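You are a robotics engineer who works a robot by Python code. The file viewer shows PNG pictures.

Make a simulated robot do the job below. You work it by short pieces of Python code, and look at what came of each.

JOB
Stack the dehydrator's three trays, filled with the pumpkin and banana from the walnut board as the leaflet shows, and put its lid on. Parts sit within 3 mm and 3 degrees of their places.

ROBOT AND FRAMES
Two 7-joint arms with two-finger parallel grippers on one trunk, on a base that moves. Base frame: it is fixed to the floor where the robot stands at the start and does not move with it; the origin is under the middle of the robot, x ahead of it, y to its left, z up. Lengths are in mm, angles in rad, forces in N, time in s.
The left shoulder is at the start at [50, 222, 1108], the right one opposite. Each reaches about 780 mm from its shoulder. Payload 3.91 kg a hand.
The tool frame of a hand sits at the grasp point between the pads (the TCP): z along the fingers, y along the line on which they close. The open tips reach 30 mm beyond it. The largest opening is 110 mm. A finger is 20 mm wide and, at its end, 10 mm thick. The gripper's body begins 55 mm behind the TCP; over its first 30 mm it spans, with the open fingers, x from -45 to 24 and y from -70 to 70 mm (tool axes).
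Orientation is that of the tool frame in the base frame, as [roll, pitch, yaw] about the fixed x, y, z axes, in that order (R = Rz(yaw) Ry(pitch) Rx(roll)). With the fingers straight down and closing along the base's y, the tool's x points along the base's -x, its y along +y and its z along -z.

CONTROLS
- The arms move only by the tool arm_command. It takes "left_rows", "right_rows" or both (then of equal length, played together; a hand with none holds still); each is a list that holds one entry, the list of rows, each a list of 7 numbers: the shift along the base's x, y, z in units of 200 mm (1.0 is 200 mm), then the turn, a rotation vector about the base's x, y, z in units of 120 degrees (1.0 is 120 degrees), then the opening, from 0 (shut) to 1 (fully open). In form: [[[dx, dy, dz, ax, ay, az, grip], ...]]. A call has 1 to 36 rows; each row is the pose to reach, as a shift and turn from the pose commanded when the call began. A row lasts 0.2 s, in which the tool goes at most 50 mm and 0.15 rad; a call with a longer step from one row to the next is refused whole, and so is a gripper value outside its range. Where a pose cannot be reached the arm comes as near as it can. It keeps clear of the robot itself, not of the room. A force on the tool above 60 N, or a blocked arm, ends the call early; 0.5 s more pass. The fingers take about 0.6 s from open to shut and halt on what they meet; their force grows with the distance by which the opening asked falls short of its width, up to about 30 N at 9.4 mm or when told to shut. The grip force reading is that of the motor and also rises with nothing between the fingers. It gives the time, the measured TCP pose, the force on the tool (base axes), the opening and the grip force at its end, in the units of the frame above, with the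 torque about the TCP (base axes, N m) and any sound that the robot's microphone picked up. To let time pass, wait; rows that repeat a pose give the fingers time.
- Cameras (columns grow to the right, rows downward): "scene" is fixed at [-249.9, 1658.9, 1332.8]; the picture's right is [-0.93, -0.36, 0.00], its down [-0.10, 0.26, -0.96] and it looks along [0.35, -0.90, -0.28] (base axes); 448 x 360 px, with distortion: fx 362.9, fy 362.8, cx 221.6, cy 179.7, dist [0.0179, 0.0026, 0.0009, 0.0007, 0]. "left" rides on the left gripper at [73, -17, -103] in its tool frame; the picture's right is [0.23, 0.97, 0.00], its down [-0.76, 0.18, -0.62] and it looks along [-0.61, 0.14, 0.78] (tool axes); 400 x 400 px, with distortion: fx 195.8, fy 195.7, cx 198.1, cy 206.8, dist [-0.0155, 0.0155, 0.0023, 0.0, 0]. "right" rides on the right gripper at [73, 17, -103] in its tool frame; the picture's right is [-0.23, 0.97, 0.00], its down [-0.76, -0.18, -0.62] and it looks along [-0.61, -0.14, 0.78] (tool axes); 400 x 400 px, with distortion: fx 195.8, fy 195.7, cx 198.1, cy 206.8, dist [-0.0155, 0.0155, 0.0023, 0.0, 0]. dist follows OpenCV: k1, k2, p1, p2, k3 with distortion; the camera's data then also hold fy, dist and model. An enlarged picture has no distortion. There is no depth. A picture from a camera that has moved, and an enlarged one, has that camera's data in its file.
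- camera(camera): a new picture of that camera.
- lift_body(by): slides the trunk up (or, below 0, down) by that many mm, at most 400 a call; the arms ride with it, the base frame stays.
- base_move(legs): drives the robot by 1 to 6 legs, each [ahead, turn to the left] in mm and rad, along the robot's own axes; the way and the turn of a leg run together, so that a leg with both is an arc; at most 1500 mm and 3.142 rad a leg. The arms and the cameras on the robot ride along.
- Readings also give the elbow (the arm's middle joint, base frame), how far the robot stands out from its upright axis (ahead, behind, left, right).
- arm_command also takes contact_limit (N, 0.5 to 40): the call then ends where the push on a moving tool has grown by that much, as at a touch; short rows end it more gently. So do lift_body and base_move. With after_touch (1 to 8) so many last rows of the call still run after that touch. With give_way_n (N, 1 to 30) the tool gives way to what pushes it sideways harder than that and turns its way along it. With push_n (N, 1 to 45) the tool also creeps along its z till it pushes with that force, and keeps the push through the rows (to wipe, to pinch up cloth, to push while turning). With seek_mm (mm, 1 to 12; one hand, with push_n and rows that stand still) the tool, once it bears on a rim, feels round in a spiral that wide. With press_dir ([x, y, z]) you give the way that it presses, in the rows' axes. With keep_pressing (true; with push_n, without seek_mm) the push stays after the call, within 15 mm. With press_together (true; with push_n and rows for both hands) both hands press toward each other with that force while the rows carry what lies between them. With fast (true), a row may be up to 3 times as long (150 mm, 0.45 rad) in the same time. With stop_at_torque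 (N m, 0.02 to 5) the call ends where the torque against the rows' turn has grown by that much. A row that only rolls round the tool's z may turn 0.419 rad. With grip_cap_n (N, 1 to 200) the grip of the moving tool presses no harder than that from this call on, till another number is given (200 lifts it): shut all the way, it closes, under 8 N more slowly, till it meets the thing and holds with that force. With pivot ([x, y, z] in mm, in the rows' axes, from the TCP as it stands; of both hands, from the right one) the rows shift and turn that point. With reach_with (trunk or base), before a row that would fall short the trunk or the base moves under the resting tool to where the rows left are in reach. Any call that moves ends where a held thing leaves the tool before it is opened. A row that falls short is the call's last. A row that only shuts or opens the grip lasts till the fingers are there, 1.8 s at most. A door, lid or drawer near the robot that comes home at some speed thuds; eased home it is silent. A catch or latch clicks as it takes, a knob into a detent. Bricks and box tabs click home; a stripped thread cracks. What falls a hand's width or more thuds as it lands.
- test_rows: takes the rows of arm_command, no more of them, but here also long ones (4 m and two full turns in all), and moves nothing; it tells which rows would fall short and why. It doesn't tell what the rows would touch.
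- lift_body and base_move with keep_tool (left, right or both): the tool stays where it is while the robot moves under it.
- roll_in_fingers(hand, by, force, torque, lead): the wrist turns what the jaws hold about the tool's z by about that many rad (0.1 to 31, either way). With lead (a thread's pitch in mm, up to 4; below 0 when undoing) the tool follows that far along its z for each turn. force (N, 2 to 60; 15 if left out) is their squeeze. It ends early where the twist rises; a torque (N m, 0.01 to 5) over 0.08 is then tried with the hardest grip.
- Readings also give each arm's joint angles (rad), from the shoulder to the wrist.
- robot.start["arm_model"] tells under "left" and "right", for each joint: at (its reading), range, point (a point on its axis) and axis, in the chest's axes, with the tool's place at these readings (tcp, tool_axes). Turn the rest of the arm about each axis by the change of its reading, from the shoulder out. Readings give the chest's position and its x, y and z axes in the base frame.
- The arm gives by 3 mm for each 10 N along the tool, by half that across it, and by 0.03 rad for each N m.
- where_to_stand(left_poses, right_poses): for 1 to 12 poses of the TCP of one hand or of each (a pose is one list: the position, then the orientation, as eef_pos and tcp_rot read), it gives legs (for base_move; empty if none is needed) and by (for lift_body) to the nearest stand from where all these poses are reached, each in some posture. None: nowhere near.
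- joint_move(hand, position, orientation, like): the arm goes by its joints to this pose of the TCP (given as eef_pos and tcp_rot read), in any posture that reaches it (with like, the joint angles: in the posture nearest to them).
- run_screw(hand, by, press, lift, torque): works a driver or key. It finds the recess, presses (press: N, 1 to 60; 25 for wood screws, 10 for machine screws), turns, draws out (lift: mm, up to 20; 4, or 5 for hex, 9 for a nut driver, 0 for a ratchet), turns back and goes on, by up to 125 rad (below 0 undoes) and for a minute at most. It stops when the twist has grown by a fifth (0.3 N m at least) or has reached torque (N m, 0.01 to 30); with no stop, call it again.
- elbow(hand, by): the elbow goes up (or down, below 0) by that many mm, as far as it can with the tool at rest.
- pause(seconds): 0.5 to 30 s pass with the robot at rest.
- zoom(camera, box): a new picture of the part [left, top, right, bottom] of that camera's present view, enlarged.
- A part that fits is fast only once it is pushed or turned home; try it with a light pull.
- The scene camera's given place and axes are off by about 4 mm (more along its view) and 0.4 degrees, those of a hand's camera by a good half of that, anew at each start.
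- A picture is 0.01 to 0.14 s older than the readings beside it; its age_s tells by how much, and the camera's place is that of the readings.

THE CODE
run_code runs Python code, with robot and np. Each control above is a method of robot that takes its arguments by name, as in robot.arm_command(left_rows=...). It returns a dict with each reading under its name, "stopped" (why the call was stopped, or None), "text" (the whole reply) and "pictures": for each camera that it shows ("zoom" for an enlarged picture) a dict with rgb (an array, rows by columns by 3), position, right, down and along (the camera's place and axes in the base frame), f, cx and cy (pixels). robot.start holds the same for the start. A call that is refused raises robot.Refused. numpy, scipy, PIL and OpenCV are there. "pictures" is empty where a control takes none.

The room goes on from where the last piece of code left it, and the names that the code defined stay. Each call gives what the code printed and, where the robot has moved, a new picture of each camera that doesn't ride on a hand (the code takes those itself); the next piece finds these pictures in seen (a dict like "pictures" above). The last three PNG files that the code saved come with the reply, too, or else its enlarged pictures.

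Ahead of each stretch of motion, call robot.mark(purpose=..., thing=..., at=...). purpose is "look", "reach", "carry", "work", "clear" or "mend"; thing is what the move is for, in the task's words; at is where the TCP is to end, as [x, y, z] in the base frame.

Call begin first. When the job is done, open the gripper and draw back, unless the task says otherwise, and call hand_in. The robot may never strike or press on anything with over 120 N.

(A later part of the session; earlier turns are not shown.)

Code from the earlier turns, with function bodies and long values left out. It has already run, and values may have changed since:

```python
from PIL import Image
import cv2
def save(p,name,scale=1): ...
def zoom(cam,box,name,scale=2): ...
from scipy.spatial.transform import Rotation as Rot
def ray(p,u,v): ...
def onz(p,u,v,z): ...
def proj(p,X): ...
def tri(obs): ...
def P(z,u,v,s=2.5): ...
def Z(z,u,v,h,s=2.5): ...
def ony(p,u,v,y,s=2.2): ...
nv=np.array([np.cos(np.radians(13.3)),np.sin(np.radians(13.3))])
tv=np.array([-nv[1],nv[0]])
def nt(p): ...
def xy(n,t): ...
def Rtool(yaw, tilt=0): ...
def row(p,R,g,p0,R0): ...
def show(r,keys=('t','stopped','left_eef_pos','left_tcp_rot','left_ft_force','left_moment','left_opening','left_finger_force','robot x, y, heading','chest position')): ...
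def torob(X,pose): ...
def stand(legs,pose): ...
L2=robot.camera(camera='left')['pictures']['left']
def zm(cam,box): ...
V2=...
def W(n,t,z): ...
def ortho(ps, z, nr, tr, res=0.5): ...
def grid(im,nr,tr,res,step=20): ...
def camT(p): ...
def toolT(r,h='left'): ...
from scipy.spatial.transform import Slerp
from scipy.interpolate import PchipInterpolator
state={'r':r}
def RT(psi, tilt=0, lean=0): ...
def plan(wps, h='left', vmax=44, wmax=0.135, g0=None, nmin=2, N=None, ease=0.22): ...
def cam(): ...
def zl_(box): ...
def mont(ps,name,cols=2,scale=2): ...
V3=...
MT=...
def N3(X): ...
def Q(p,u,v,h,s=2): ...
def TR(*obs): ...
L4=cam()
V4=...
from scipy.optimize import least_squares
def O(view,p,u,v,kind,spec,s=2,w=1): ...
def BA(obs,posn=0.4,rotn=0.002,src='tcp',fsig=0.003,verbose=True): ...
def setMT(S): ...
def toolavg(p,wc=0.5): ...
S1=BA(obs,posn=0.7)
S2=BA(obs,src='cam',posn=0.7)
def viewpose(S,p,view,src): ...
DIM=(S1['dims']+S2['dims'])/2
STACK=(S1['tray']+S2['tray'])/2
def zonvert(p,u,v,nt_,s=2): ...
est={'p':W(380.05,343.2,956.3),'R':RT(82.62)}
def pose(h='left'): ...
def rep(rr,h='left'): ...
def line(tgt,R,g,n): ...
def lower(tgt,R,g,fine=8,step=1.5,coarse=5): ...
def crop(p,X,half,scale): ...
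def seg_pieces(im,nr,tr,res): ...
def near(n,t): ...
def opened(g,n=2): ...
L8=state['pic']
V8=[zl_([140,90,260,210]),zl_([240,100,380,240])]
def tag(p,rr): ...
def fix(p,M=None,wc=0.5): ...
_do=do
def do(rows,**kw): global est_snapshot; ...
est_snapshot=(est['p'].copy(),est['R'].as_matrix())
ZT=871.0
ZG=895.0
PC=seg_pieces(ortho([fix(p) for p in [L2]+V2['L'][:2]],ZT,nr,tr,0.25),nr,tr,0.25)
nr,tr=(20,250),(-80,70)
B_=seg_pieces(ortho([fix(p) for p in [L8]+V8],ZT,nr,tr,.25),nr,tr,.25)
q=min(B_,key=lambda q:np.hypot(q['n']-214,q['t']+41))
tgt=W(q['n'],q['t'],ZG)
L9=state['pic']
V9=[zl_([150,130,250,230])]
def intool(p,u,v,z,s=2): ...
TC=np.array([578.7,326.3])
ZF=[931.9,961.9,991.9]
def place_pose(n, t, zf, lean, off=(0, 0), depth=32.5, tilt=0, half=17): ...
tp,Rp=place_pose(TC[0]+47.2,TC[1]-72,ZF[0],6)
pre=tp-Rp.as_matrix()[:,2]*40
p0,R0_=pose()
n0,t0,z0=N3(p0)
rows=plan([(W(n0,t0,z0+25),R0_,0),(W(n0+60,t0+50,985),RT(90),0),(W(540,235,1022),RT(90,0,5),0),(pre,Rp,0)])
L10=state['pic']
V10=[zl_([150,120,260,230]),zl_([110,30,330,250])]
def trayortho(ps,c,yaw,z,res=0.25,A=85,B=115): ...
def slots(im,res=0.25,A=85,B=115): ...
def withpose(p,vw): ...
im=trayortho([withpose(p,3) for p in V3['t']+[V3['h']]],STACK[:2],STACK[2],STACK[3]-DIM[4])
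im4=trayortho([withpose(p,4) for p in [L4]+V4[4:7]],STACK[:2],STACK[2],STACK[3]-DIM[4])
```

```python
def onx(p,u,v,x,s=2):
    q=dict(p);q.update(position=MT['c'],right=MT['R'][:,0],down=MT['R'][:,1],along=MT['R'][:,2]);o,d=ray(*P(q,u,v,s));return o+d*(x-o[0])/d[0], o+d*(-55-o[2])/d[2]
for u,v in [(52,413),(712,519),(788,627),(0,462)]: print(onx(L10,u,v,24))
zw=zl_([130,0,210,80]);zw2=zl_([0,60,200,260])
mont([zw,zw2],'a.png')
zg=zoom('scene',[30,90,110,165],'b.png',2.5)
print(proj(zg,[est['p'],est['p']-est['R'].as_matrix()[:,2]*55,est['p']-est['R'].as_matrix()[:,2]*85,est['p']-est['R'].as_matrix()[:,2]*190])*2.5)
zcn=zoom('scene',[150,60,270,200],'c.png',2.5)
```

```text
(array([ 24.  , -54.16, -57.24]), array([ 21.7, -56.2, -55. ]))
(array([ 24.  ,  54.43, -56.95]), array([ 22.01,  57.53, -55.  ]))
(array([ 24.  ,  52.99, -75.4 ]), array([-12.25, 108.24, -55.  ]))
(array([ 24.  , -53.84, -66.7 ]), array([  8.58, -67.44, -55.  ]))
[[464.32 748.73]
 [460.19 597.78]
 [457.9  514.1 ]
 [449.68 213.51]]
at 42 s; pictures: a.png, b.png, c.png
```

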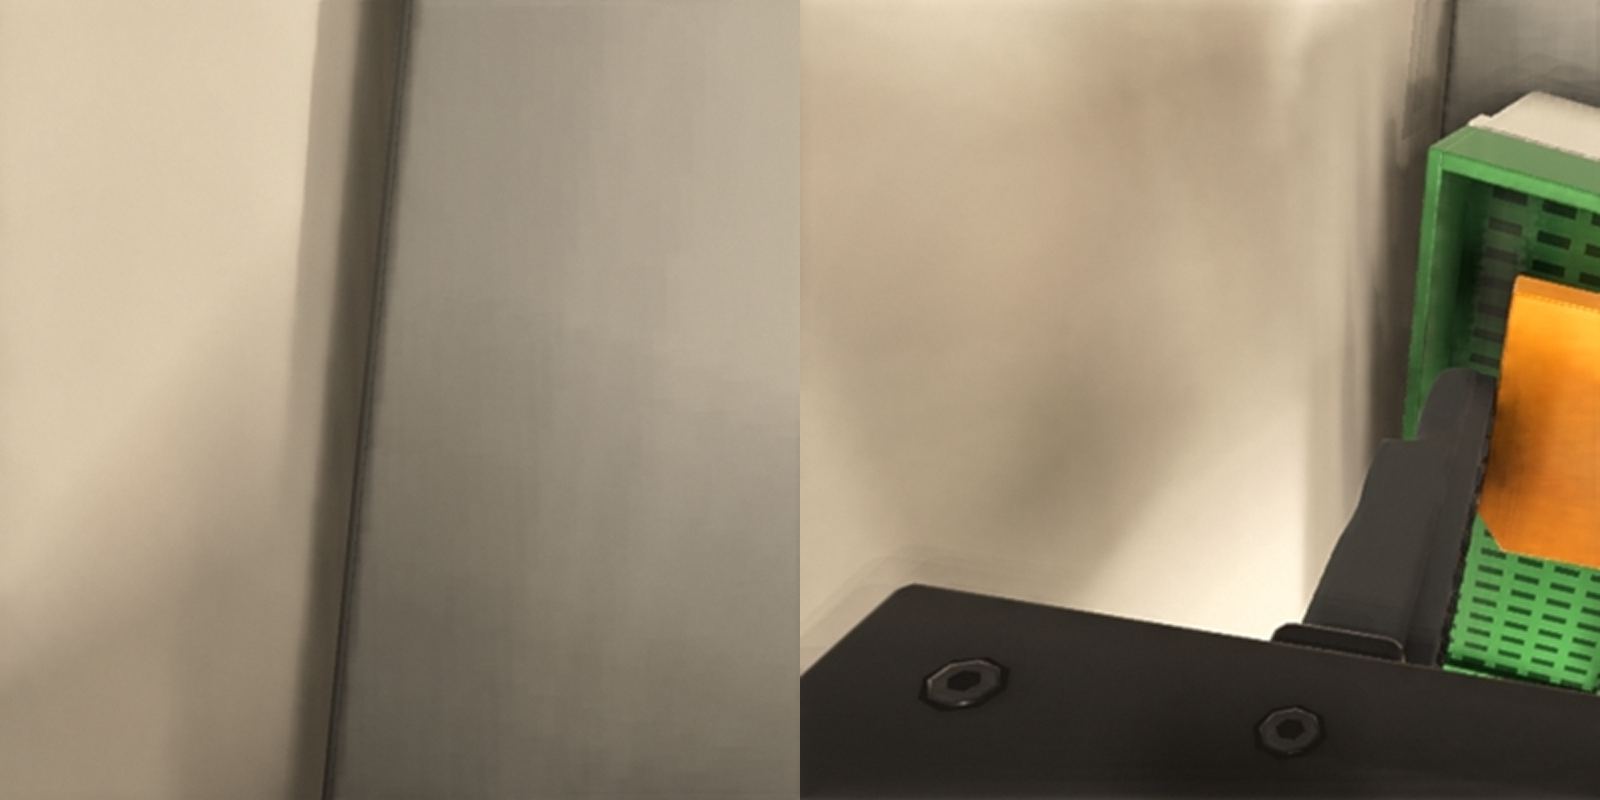

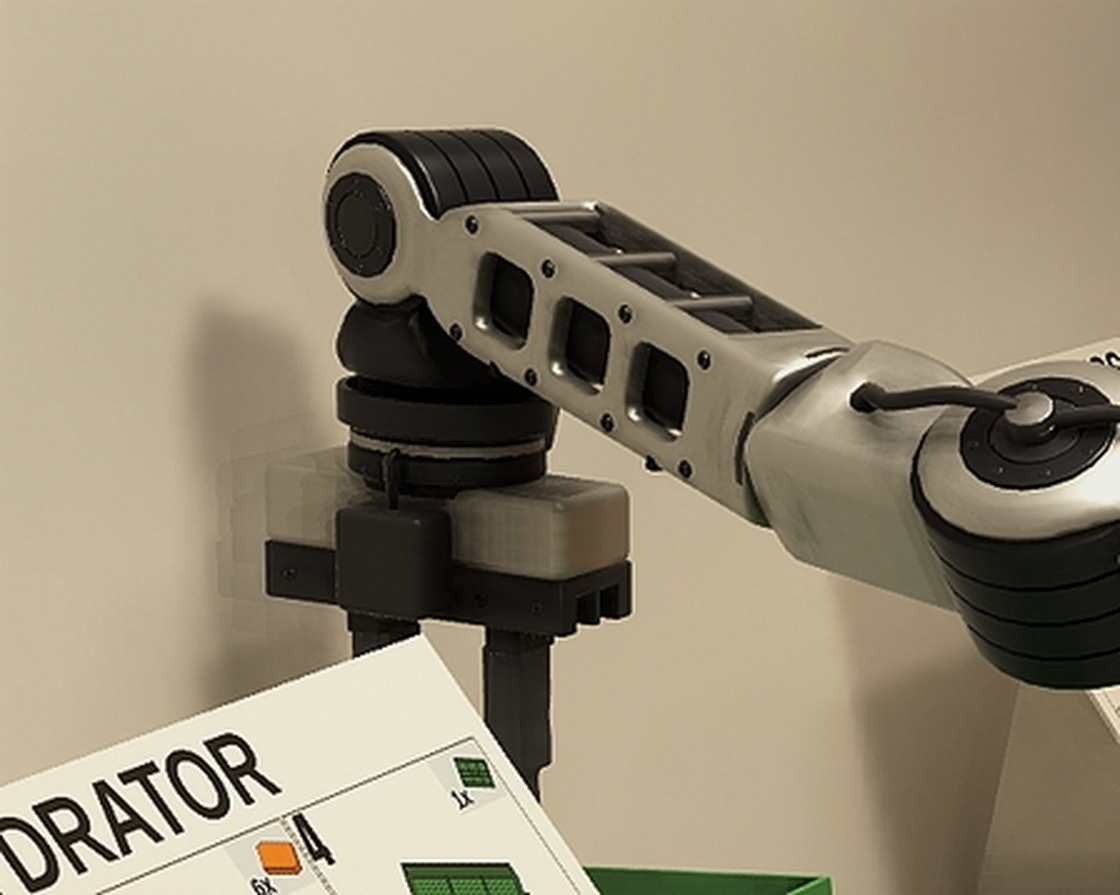

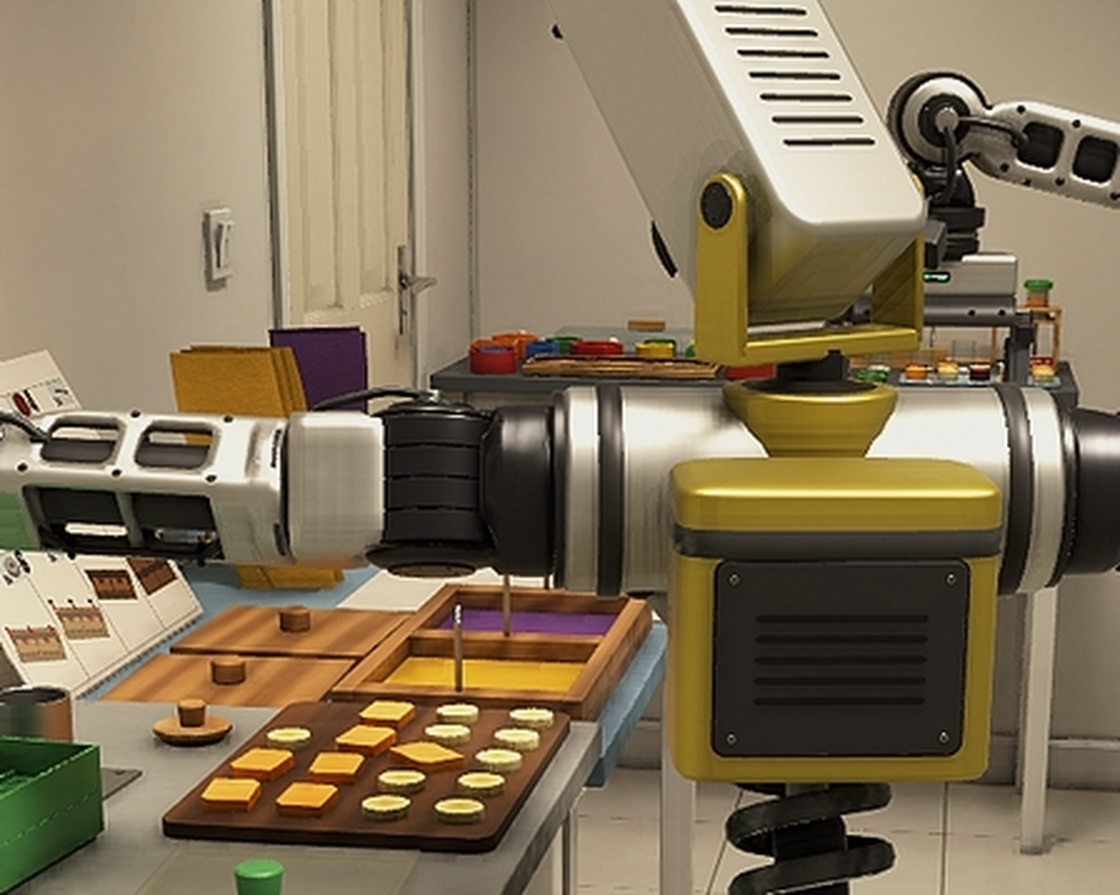

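```python
def regtray(ps,c,yaw,z,verbose=True,zsig=1.0):
    x=np.array([c[0],c[1],yaw,z],float);x0=x.copy()
    for it in range(3):
        rays=[];lat=[]
        for p in ps:
            sl=slots(trayortho([p],x[:2],x[2],x[3]))
            if len(sl)==0: continue
            c_,s_=np.cos(np.radians(x[2])),np.sin(np.radians(x[2]))
            for a,b_,w,h in sl:
                if h>8.3 or abs(a)>72 or abs(b_)>103: continue
                X=W(x[0]+a*c_-b_*s_,x[1]+a*s_+b_*c_,x[3]);rays.append((p['position'],X-p['position']))
                lat.append(((np.floor(a/10.55)+.5)*10.55,(np.floor(b_/6.06)+.5)*6.06))
        O_=np.array([q[0] for q in rays]);D=np.array([q[1] for q in rays]);lat=np.array(lat)
        def res(x):
            X=O_+D*((x[3]-O_[:,2])/D[:,2])[:,None];n=X[:,:2]@nv-403-x[0];t=X[:,:2]@tv-x[1];c_,s_=np.cos(np.radians(x[2])),np.sin(np.radians(x[2]))
            return np.r_[n*c_+t*s_-lat[:,0],-n*s_+t*c_-lat[:,1],(x[3]-x0[3])/zsig*0.6]
        sol=least_squares(res,x,loss='soft_l1',f_scale=0.3);x=sol.x
    if verbose: print('tray',x.round(2),'n slots',len(lat),'med res',np.median(abs(sol.fun)).round(2))
    return x
def toolortho(p,z,res=0.125,H=36):
    xs=np.arange(H,-H,-res);ys=np.arange(-H,H,res);Y,X=np.meshgrid(ys,xs)
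    q=dict(p);q.update(position=MT['c'],right=MT['R'][:,0],down=MT['R'][:,1],along=MT['R'][:,2])
    uv=proj(q,np.stack([X,Y,np.full(X.shape,z)],-1).reshape(-1,3)).reshape(X.shape+(2,)).astype(np.float32)
    return cv2.remap(np.ascontiguousarray(p['rgb']),uv[...,0],uv[...,1],cv2.INTER_CUBIC),xs,ys
def inhand(p,kind,z=24.8):
    im,xs,ys=toolortho(p,z);f=cv2.GaussianBlur(im,(0,0),1).astype(int)
    m=((f[...,0]>0.93*f[...,1])&(f[...,0]>130)).astype(np.uint8)
    n,lab=cv2.connectedComponents(m);m=lab==lab[len(xs)//2,len(ys)//2]
    cols=[j for j in range(len(ys)) if m[:,j].any()];far=np.array([(ys[j],xs[np.where(m[:,j])[0].max()]) for j in cols]);nr_=np.array([(ys[j],xs[np.where(m[:,j])[0].min()]) for j in cols])
    if kind=='P':
        s_=(far[:,0]>-8)&(far[:,0]<9);k=np.polyfit(far[s_,0],far[s_,1],1);cx=k[1]+25;cy=0;ang=np.degrees(np.arctan(k[0]))
        pts=np.array([(25+cx,-17),(25+cx,17),(cx-25,17),(cx-25,-17)])
    else:
        s_=abs(far[:,0])<11;sol=least_squares(lambda c:np.hypot(far[s_,1]-c[0],far[s_,0]-c[1])-16,[0,0],loss='soft_l1',f_scale=.3);cx,cy=sol.x;ang=0
        a=np.linspace(0,2*np.pi,40);pts=np.c_[cx+16*np.cos(a),cy+16*np.sin(a)]
    cv2.polylines(im,[np.int32(np.c_[(pts[:,1]+36)/.125,(36-pts[:,0])/.125])],True,(0,0,255),1)
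    print('in hand x %.2f y %.2f ang %.1f'%(cx,cy,ang));return cx,cy,im
def traypics(): return [fix(zl_(b_)) for b_ in ([100,40,240,180],[200,60,340,200],[150,150,310,260])]
TPs=traypics()
x=regtray(TPs,TC,-0.1,ZF[0])
cx,cy,imh=inhand(V10[0],'P')
im=trayortho([fix(L10)]+TPs,x[:2],x[2],x[3])
Image.fromarray(imh).save('a.png');Image.fromarray(im).save('b.png')
```

```text
tray [579.68 325.74  -0.07 931.23] n slots 124 med res 0.04
in hand x 1.25 y 0.00 ang -0.0
at 42 s; pictures: a.png, b.png
```

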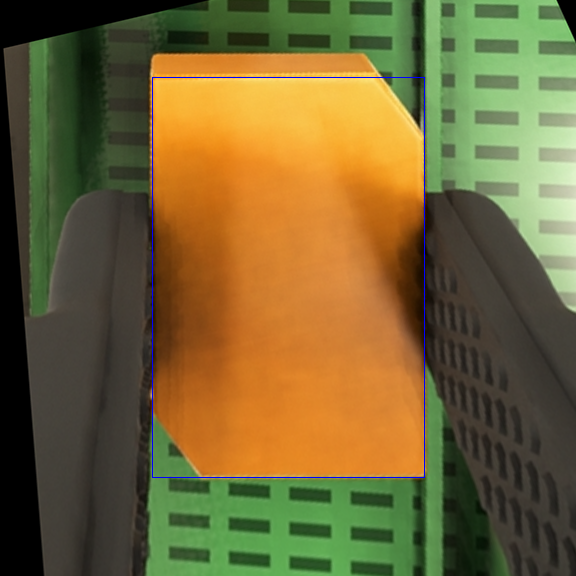

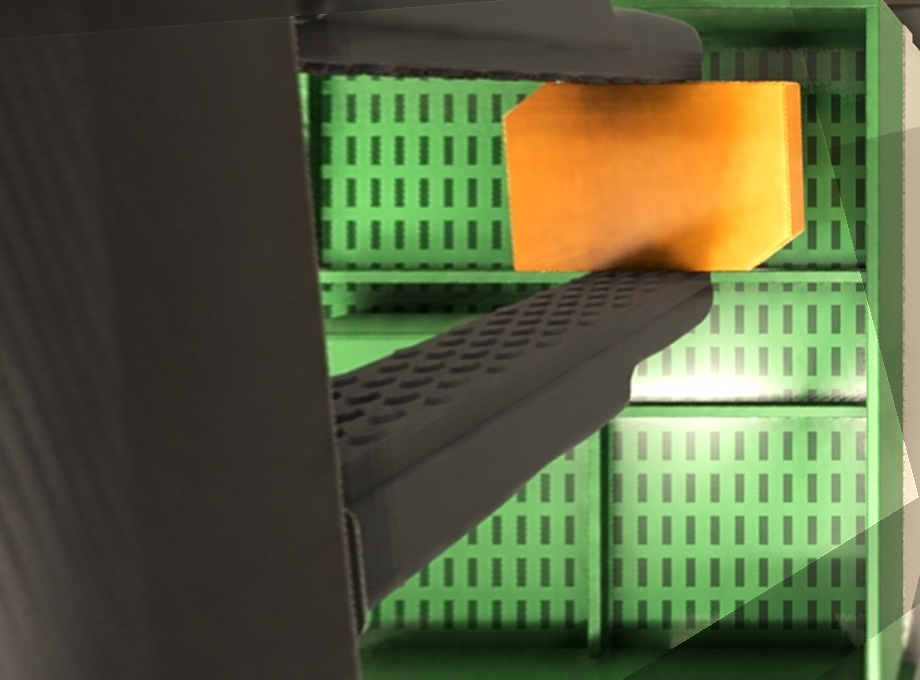

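```python
def cell(x,a,b_):
    c_,s_=np.cos(np.radians(x[2])),np.sin(np.radians(x[2]));return x[0]+a*c_-b_*s_,x[1]+a*s_+b_*c_
def place_pose(x,a,b_,lean,off=(0,0),depth=33.8,tilt=0,half=17):
    n,t=cell(x,a,b_);R=RT(90+x[2],tilt,lean);Rm=R.as_matrix()
    # off: piece centre in the (untilted) tool frame
    Ru=RT(90+x[2],0,lean).as_matrix()
    return W(n,t,x[3]+half*abs(np.sin(np.radians(lean))))-Ru@np.array([off[0],off[1],depth]),R
def along(tp,R,g,dists):
    p0,R0=pose();w=(R*R0.inv()).as_rotvec()/np.radians(120);zax=R.as_matrix()[:,2]
    return [list(map(float,[*((tp-zax*d-p0)/200),*w,g/110])) for d in dists]
tp,Rp=place_pose(x,47,-72,6,(cx,cy))
print(N3(tp))
rows=along(tp,Rp,0,[35,30,25,20,15,10,5,3,1.5,0.5,-0.5,-1.5,-2.5])
rr=do(rows,contact_limit=3)
print('touch relative to plan',N3(est['p'])-N3(tp))
p=zl_([150,120,260,230]);cx2,cy2,imh=inhand(p,'P');TPs=traypics();x2=regtray(TPs,x[:2],x[2],x[3]);mont([state['pic'],p],'a.png')
print('tcp above floor',est['p'][2]-x2[3])
```

```text
[623.06 254.93 966.62]
t 45.0 ntz [623.2 255.7 966.1] psi 89.8 zdir [ 5.9 -0.1] F [0.4 0.3 2.6] M [-0.05, 0.03, 0.03] open 33.2 11.9 chest 1106.8 q [1.01, 1.53, -0.65, 0.6, -1.92, 1.66, -1.16] elbow [ 337.  352. 1106.]  
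   meas-cmd [-0.12  0.68  2.12] [-0.1   0.03 -0.12] est [623.29 255.13 964.77]
touch relative to plan [ 0.22  0.2  -1.85]
in hand x 1.36 y 0.00 ang 0.1
tray [579.04 325.86  -0.01 930.68] n slots 61 med res 0.04
tcp above floor 34.09260222778835
at 45 s; pictures: scene, a.png
```

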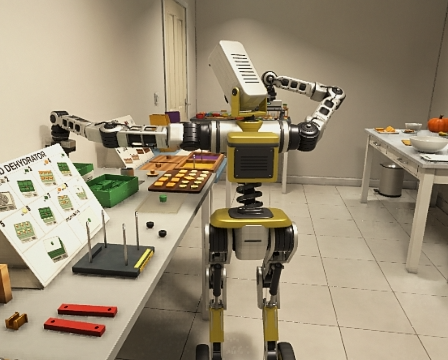

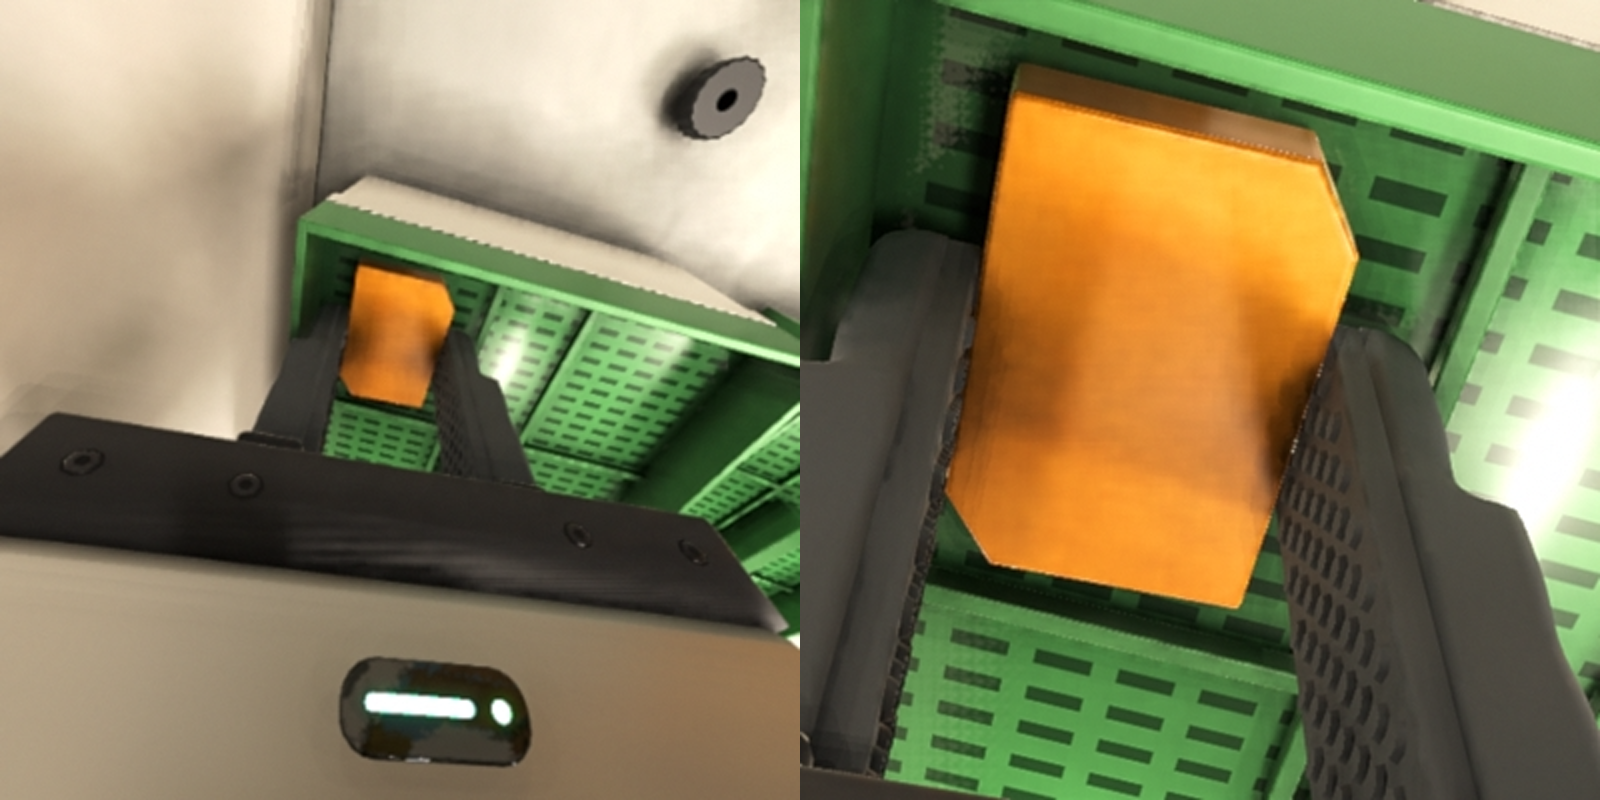

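```python
def flow(wps,g0,vmax=45,wmax=0.135,start=(0.12,0.3,0.55,0.8),end=(0.8,0.55,0.36,0.24,0.14,0.06)):
    p0,R0=pose()
    Pp=[p0]+[np.array(w[0],float) for w in wps];Rs=[R0]+[w[1] for w in wps];G=[g0]+[w[2] for w in wps]
    rv=[(R*R0.inv()).as_rotvec() for R in Rs]
    seg=[max(np.linalg.norm(Pp[i+1]-Pp[i])/vmax,np.linalg.norm(rv[i+1]-rv[i])/wmax,0.05) for i in range(len(wps))]
    s_=np.r_[0,np.cumsum(seg)];f=PchipInterpolator(s_,np.c_[np.array(Pp),np.array(rv),G])
    ss=np.linspace(0,s_[-1],1200);Y=f(ss)
    c=np.maximum(np.maximum(np.linalg.norm(np.diff(Y[:,:3],axis=0),axis=1)/vmax,np.linalg.norm(np.diff(Y[:,3:6],axis=0),axis=1)/wmax),1e-7)
    C=np.r_[0,np.cumsum(c)];L=C[-1]
    nm=max(0,int(np.ceil(L-sum(start)-sum(end))));stp=np.array(list(start)+[1]*nm+list(end));d=np.cumsum(stp)/stp.sum()*L
    Y=f(np.interp(d,C,ss))
    return [list(map(float,np.r_[(y[:3]-p0)/200,y[3:6]/np.radians(120),np.clip(y[6]/110,0,1)])) for y in Y]
def check(rows):
    tx=robot.test_rows(left_rows=[rows])['text']
    assert tx.startswith('every row'),tx
MAPOFF=np.array([-0.9,-0.8])
ZRIM=[957.5,987.5,1017.5]
cur_={'layer':0,'k':1}
def release_and_pick(q,name,gopen,tilt=0,psi=None,leaveup=42):
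    p0,R0=pose();zax=R0.as_matrix()[:,2];n0,t0,z0=N3(p0)
    n,t=np.array([q['n'],q['t']])+MAPOFF
    ps=90+(q['yaw'] if q['kind']=='P' else 0) if psi is None else psi
    R=RT(ps,tilt);gw=42 if q['kind']=='P' else 41
    tgt=W(n,t,ZG)
    if tilt: tgt=W(n,t,ZG-30+10*abs(np.sin(np.radians(tilt)))-1)-R.as_matrix()[:,2]*30
    up=p0-zax*leaveup;nu,tu,zu=N3(up)
    wps=[(p0-zax*12,R0,gopen),(up,R0,gopen),(W(nu-45,tu+(t-tu)*0.08,zu+8),Slerp([0,1],Rot.concatenate([R0,R]))(0.1),gw)]
    if zu>1030: wps+=[(W(440,tu+(t-tu)*0.35,zu),Slerp([0,1],Rot.concatenate([R0,R]))(0.4),gw)]
    dv=np.array([nu-n,tu-t]);dv/=np.linalg.norm(dv)
    wps+=[(W(n+dv[0]*60,t+dv[1]*60,975),R,gw),(tgt+[0,0,35],R,gw),(tgt,R,gw)]
    rows=opened(gopen,1)+flow(wps,gopen);rows+=[rows[-1],rows[-1][:6]+[0.0]]
    check(rows)
    robot.mark(purpose='clear',thing='let go',at=list(up))
    robot.mark(purpose='reach',thing=name,at=list(tgt))
    rr=do(rows,grip_cap_n=12)
    assert not rr['stopped']
    assert abs(rr['left_opening']-(33.2 if q['kind']=='P' else 31.5))<2, 'grip width'
    cur_.update(kind=q['kind'],name=name,tilt=tilt);PC.remove(q)
    return rr
PC=[q_ for q_ in PC if np.hypot(q_['n']-214,q_['t']+41)>10]
for q_ in PC: q_.pop('c',None)
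rr=release_and_pick(near(161,-41),'pumpkin slab 2',37.2)
p=zl_([150,120,260,230]);mont([state['pic'],p],'a.png')
```

```text
t 50.8 ntz [160.9 -42.3 893.9] psi 86.6 zdir [-0.2 -0.1] F [-0.2 -0.1  0.1] M [0.01, 0.0, -0.01] open 33.3 11.3 chest 1107.2 q [1.19, 0.99, -1.16, 1.83, -1.75, 1.7, 0.54] elbow [ 303.  209. 1046.]  
   meas-cmd [ 0.03 -1.19 -0.57] [-0.13  0.06  0.23] est [160.03 -42.24 894.66]
at 51 s; pictures: scene, a.png
```

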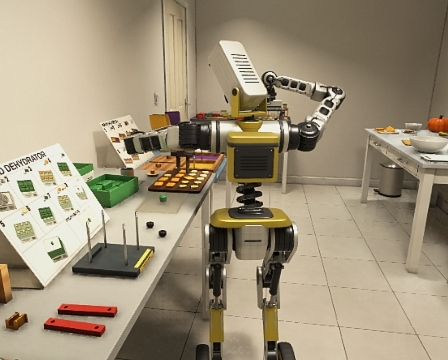

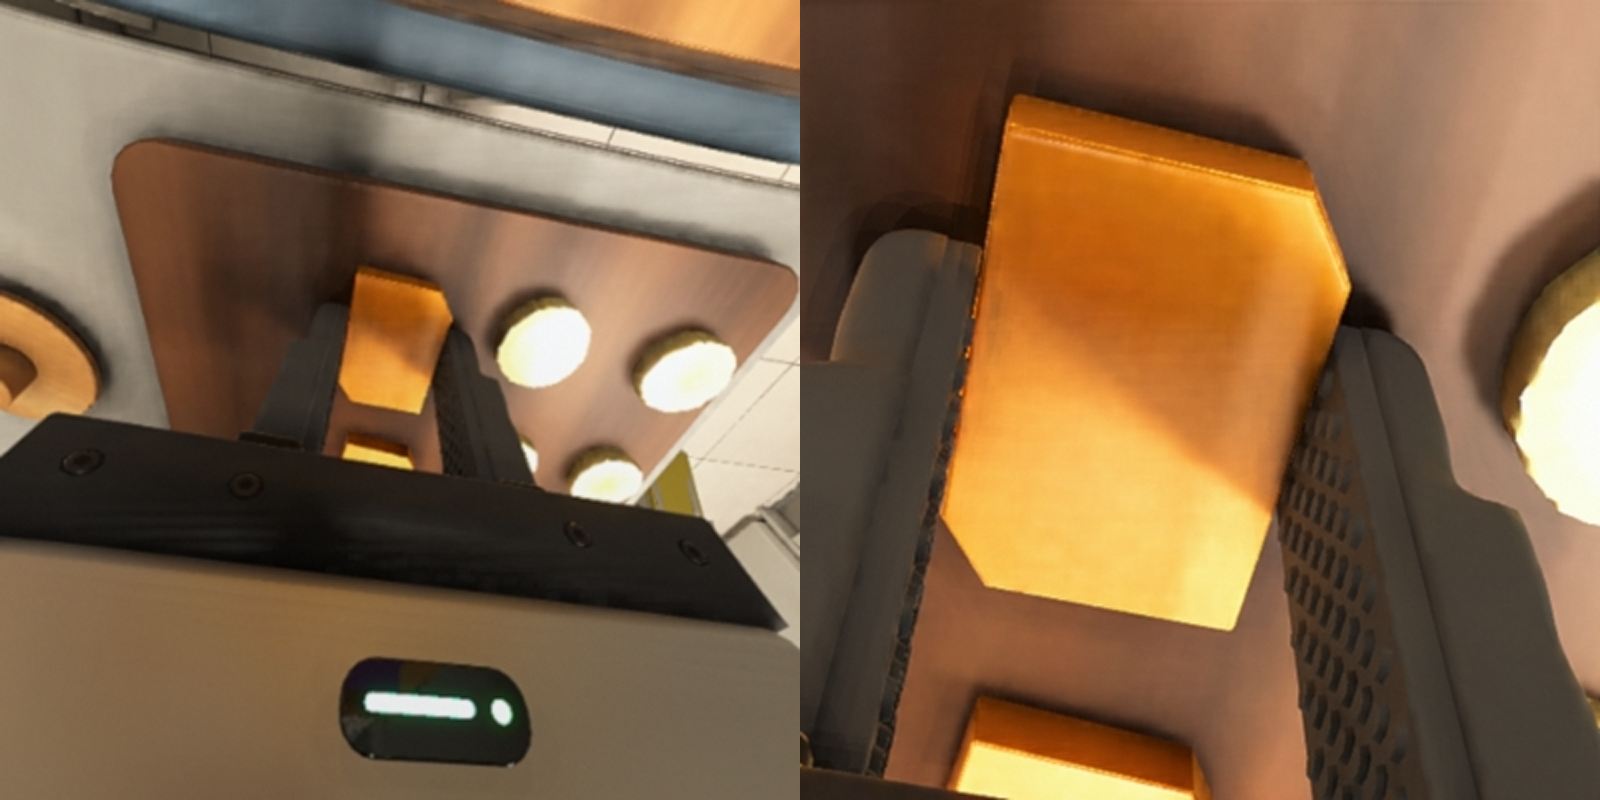

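```python
TX={0:np.array([579.3,325.8,-0.05,931.0])}
def carry(a,b_,lean):
    lay=cur_['layer'];x=TX[lay];tilt=cur_['tilt']
    tp,Rp=place_pose(x,a,b_,lean,depth=33,tilt=tilt)
    if tilt: tp=tp+W(0,0,0)*0+(RT(90,0,lean).as_matrix()[:,2]*cur_['dz']-Rp.as_matrix()[:,2]*30)
    pre=tp-Rp.as_matrix()[:,2]*38
    p0,R0=pose();n0,t0,z0=N3(p0);n1,t1,z1=N3(pre);dv=np.array([n1-n0,t1-t0]);dv/=np.linalg.norm(dv);S=Slerp([0,1],Rot.concatenate([R0,Rp]))
    wps=[(p0+[0,0,22],R0,0),(W(n0+dv[0]*60,t0+dv[1]*60,975),S(0.25),0)]
    nm=440 if n1<560 else 470
    wps+=[(W(nm,t0+(t1-t0)*min(0.93,(nm-n0)/(n1-n0)*1.1),z1+10),S(0.8),0),(W(n1-22,t1-3,z1+8),Rp,0),(pre,Rp,0)]
    rows=flow(wps,0,end=(0.8,0.55,0.3,0.12))
    check(rows)
    robot.mark(purpose='carry',thing=cur_['name']+' into its field',at=list(tp))
    rr=do(rows);assert not rr['stopped']
    cur_.update(a=a,b=b_,lean=lean)
def placed(ps,x,name='b.png'):
    im=trayortho(ps,x[:2],x[2],x[3]+9)
    for sa in (-1,1):
        for b_ in (-72,0,72):
            c=np.array([(115-b_)/.25,(85-sa*47.2)/.25])
            cv2.rectangle(im,tuple(np.int32(c-[100,68])),tuple(np.int32(c+[100,68])),(0,0,255),1);cv2.circle(im,tuple(np.int32(c)),64,(255,0,255),1)
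    return im
def measure(show=True):
    lay=cur_['layer'];x=TX[lay];TPs=traypics();x=regtray(TPs,x[:2],x[2],x[3])
    p=zl_([150,120,260,230]);cx,cy,imh=inhand(p,cur_['kind'])
    im=placed([fix(state['pic'])]+TPs,x)
    Image.fromarray(np.hstack([im,cv2.resize(imh,(680,680))])).save(cur_['name'].replace(' ','_')+'.png')
    assert np.abs(x-TX[lay]).max()<2.6 and abs(cx)<4 and abs(cy)<1.5
    return x,cx,cy
def set_down(x,cx,cy,press=0.3):
    half=17 if cur_['kind']=='P' else 16
    tp,Rp=place_pose(x,cur_['a'],cur_['b'],cur_['lean'],(cx,0),depth=33-press,half=half)
    rows=along(tp,Rp,0,[35,27,18,10,4.5,1.5,0,0])
    rr=do(rows);assert not rr['stopped']
    print('set down: a,b err',N3(est['p'])-N3(tp))
carry(47,0,6)
m=measure()
```

```text
t 55.0 ntz [ 619.2  326.7 1003.2] psi 89.8 zdir [ 5.5 -0.1] F [ 0.2 -1.  -0.9] M [-0.02, -0.03, 0.0] open 33.1 10.7 chest 1105.1 q [1.11, 1.71, -0.82, 0.66, -1.8, 1.71, -1.24] elbow [ 330.  406. 1129.]  
   meas-cmd [ 0.29  0.84 -0.4 ] [-0.14  0.28 -0.24] est [ 619.05  326.26 1003.15]
tray [579.94 326.07  -0.28 932.4 ] n slots 112 med res 0.04
in hand x -1.90 y 0.00 ang 0.1
at 55 s; pictures: scene, pumpkin_slab_2.png
```

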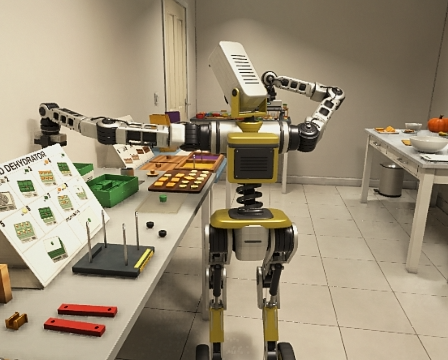

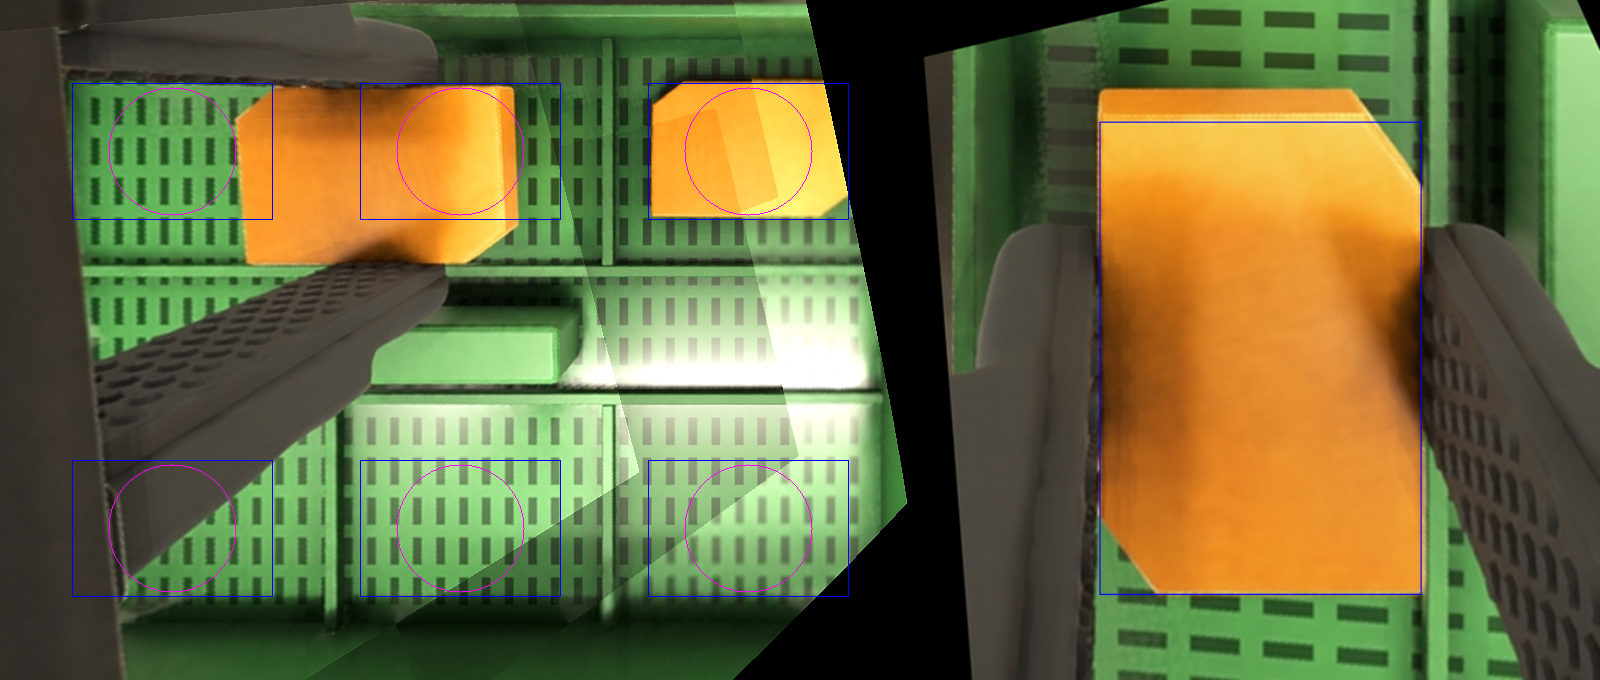

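```python
MAPOFF=np.array([-0.6,-0.2])
set_down(m[0],m[1]+0.4,0)
rr=release_and_pick(near(160,33),'pumpkin slab 3',37.2)
carry(47,72,6)
m=measure()
```

```text
t 56.6 ntz [623.7 325.4 966.3] psi 89.9 zdir [ 6.3 -0. ] F [ 0.3 -0.7 -0.2] M [0.01, 0.03, 0.0] open 33.1 10.8 chest 1105.1 q [1.12, 1.74, -1.06, 0.69, -1.62, 1.57, -1.22] elbow [ 326.  405. 1127.]  
   meas-cmd [ 0.39  0.66 -0.03] [ 0.05 -0.36  0.1 ] est [623.63 324.54 966.69]
set down: a,b err [ 0.12  0.2  -0.01]
t 62.1 ntz [159.2  34.6 895. ] psi 81.2 zdir [0.1 0. ] F [-0.3 -0.3  0.2] M [-0.02, 0.01, 0.03] open 33.6 10.9 chest 1109.3 q [1.1, 1.21, -1.13, 2.13, -1.71, 1.66, 0.55] elbow [ 328.  267. 1063.]  
   meas-cmd [ 0.31  0.18 -0.3 ] [ 0.12 -0.19 -0.01] est [158.77  34.19 894.82]
t 66.4 ntz [ 618.9  396.2 1003.9] psi 90.0 zdir [ 6.2 -0. ] F [ 0.5  0.2 -0.9] M [-0.01, 0.0, -0.01] open 33.6 10.7 chest 1106.0 q [1.16, 1.84, -1.0, 0.63, -1.66, 1.65, -1.37] elbow [ 316.  432. 1140.]  
   meas-cmd [-0.23 -0.87  0.27] [-0.01 -0.23  0.11] est [ 618.8   397.24 1003.55]
tray [580.13 326.39  -0.37 931.78] n slots 85 med res 0.05
in hand x -10.87 y 0.00 ang -0.0
Traceback (most recent call last):
  File "code44", line 5, in <module>
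    m=measure()
  File "code43", line 28, in measure
    assert np.abs(x-TX[lay]).max()<2.6 and abs(cx)<4 and abs(cy)<1.5
           ^^^^^^^^^^^^^^^^^^^^^^^^^^^^^^^^^^^^^^^^^^^^^^^^^^^^^^^^^
AssertionError
at 66 s; pictures: scene, pumpkin_slab_3.png
```

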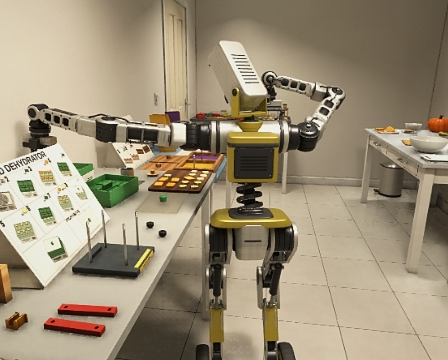

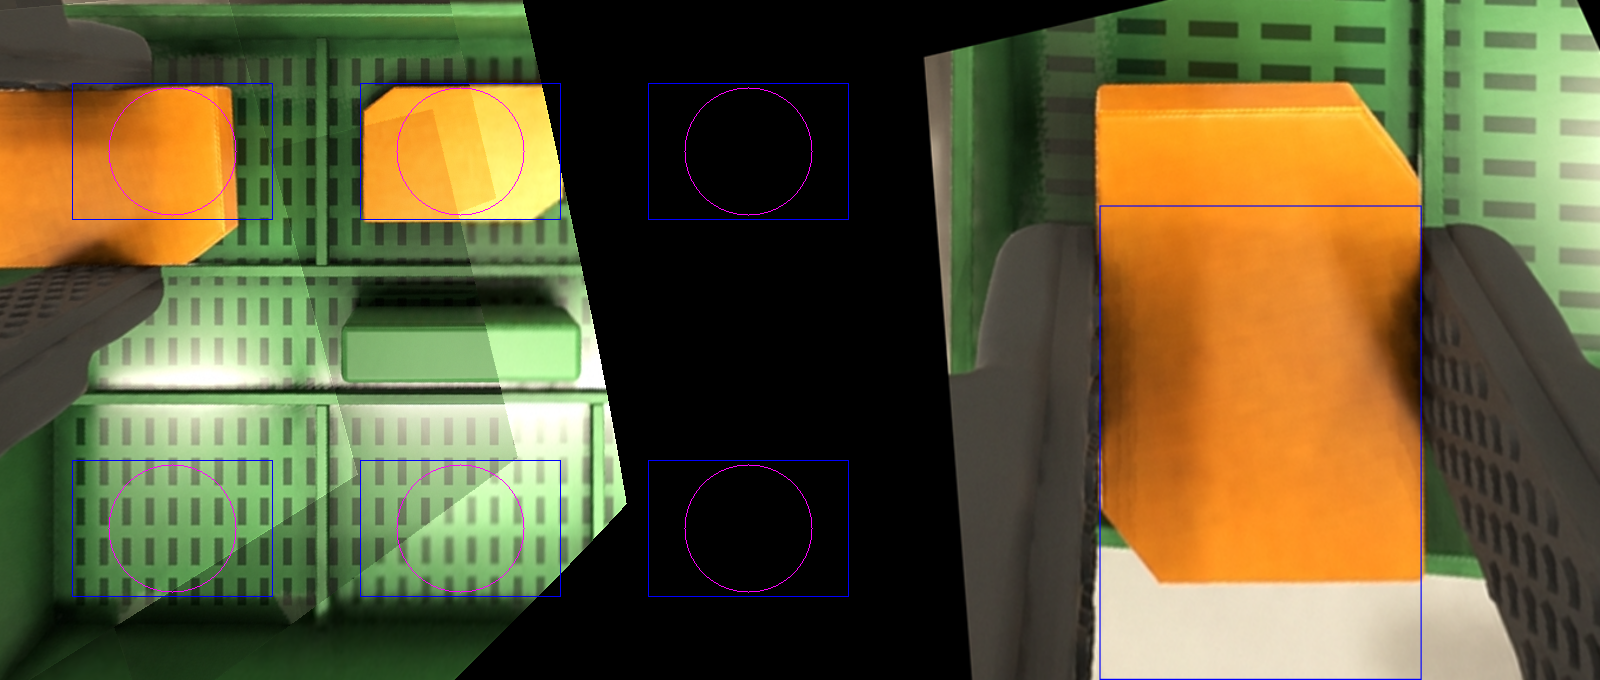

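```python
def inhand(p,kind,z=24.3,given=None):
    im,xs,ys=toolortho(p,z);f=cv2.GaussianBlur(im,(0,0),1).astype(int)
    if kind=='P': m=((f[...,0]>f[...,1]+10)&(f[...,0]>150)&(f[...,0]-f[...,2]>90))
    else: m=((f[...,0]>0.93*f[...,1])&(f[...,1]>165))
    n,lab=cv2.connectedComponents(m.astype(np.uint8));m=lab==lab[len(xs)//2,len(ys)//2]
    cols=[j for j in range(len(ys)) if m[:,j].any()];far=np.array([(ys[j],xs[np.where(m[:,j])[0].max()]) for j in cols])
    ang=0
    if given is not None: cx,cy=given
    elif kind=='P':
        s_=(far[:,0]>-8)&(far[:,0]<9);k=np.polyfit(far[s_,0],far[s_,1],1);cx=k[1]+25;cy=0;ang=np.degrees(np.arctan(k[0]))
    else:
        s_=abs(far[:,0])<11;sol=least_squares(lambda c:np.hypot(far[s_,1]-c[0],far[s_,0]-c[1])-16,[0,0],loss='soft_l1',f_scale=.3);cx,cy=sol.x
    if kind=='P': pts=np.array([(25+cx,-17),(25+cx,17),(cx-25,17),(cx-25,-17)])
    else: a=np.linspace(0,2*np.pi,40);pts=np.c_[cx+16*np.cos(a),cy+16*np.sin(a)]
    cv2.polylines(im,[np.int32(np.c_[(pts[:,1]+36)/.125,(36-pts[:,0])/.125])],True,(0,0,255),1)
    print('in hand x %.2f y %.2f ang %.1f'%(cx,cy,ang));return cx,cy,im
m=measure()
```

```text
tray [580.14 326.39  -0.37 931.78] n slots 83 med res 0.05
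in hand x -0.38 y 0.00 ang 0.5
at 66 s; pictures: pumpkin_slab_3.png
```

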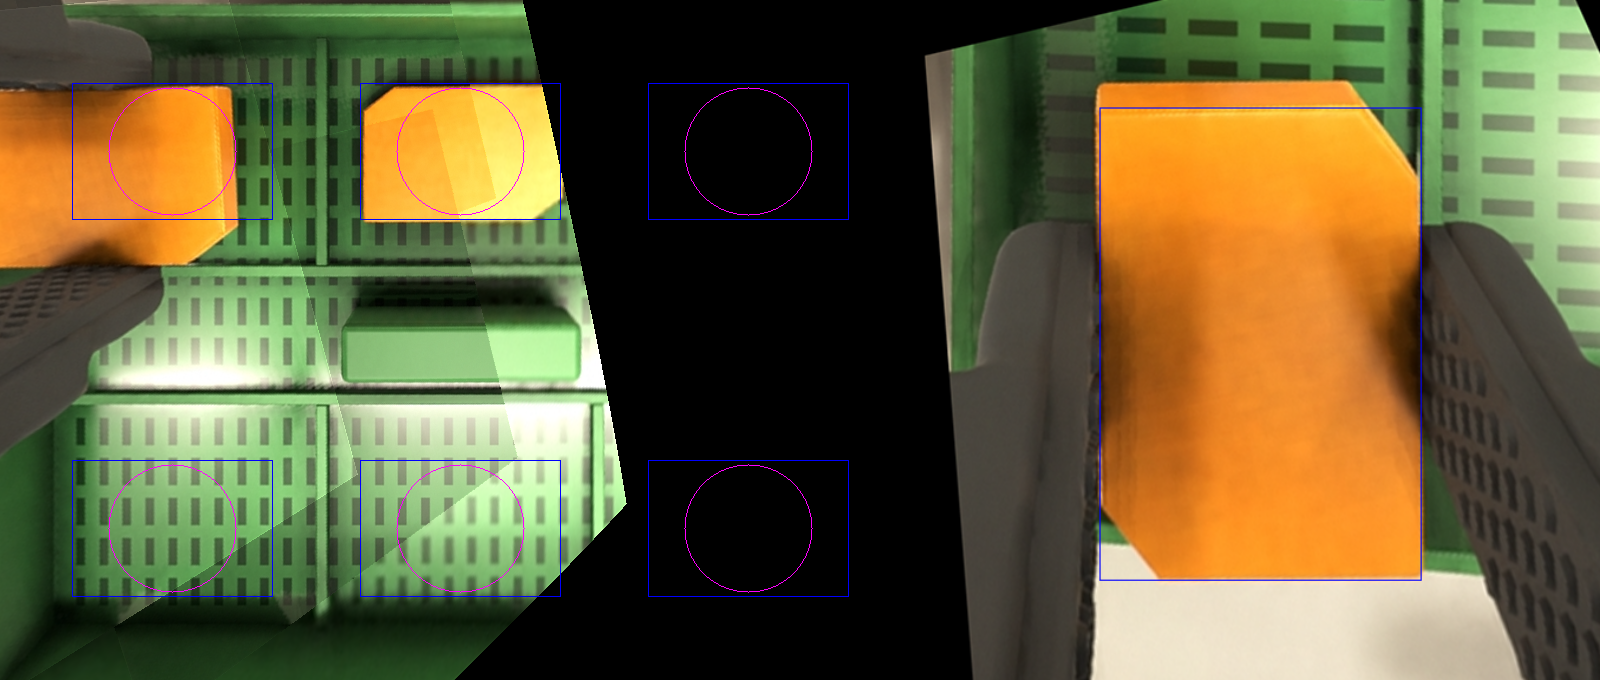

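```python
TX[0]=np.array([579.7,326.0,-0.2,931.5])
set_down(*m,press=0.6)
rr=release_and_pick(near(162,110),'pumpkin slab 4',37.2)
carry(-46.8,-72,0)
m=measure()
```

```text
t 68.2 ntz [624.3 399.3 966. ] psi 89.6 zdir [ 5.7 -0.2] F [0.6 0.2 1.4] M [-0.01, 0.01, -0.01] open 33.6 10.7 chest 1106.0 q [1.24, 1.82, -1.22, 0.59, -1.57, 1.56, -1.4] elbow [ 318.  430. 1132.]  
   meas-cmd [-0.22  1.16  0.7 ] [-0.22  0.16 -0.01] est [624.14 398.06 965.99]
set down: a,b err [-0.07  0.35  0.21]
t 73.7 ntz [160.  111.5 895. ] psi 94.5 zdir [0.1 0.1] F [-0.2  0.1  0.2] M [0.04, -0.01, 0.01] open 33.6 10.9 chest 1109.5 q [1.11, 1.48, -1.2, 2.4, -1.67, 1.54, 0.81] elbow [ 336.  338. 1093.]  
   meas-cmd [-0.96  1.08 -0.53] [ 0.17 -0.14 -0.16] est [159.99 111.16 894.68]
t 77.1 ntz [ 534.3  254.1 1001.3] psi 90.2 zdir [-0.1 -0.1] F [0.3 0.2 0.7] M [-0.02, 0.02, -0.04] open 33.6 10.6 chest 1104.8 q [1.25, 1.83, -1.08, 1.19, -1.56, 1.77, -0.8] elbow [ 316.  436. 1132.]  
   meas-cmd [ 0.99 -0.24 -0.56] [-0.06  0.02  0.36] est [ 533.24  254.02 1002.17]
tray [579.79 326.81  -0.44 931.38] n slots 57 med res 0.04
in hand x -0.00 y 0.00 ang -0.6
at 77 s; pictures: scene, pumpkin_slab_4.png
```

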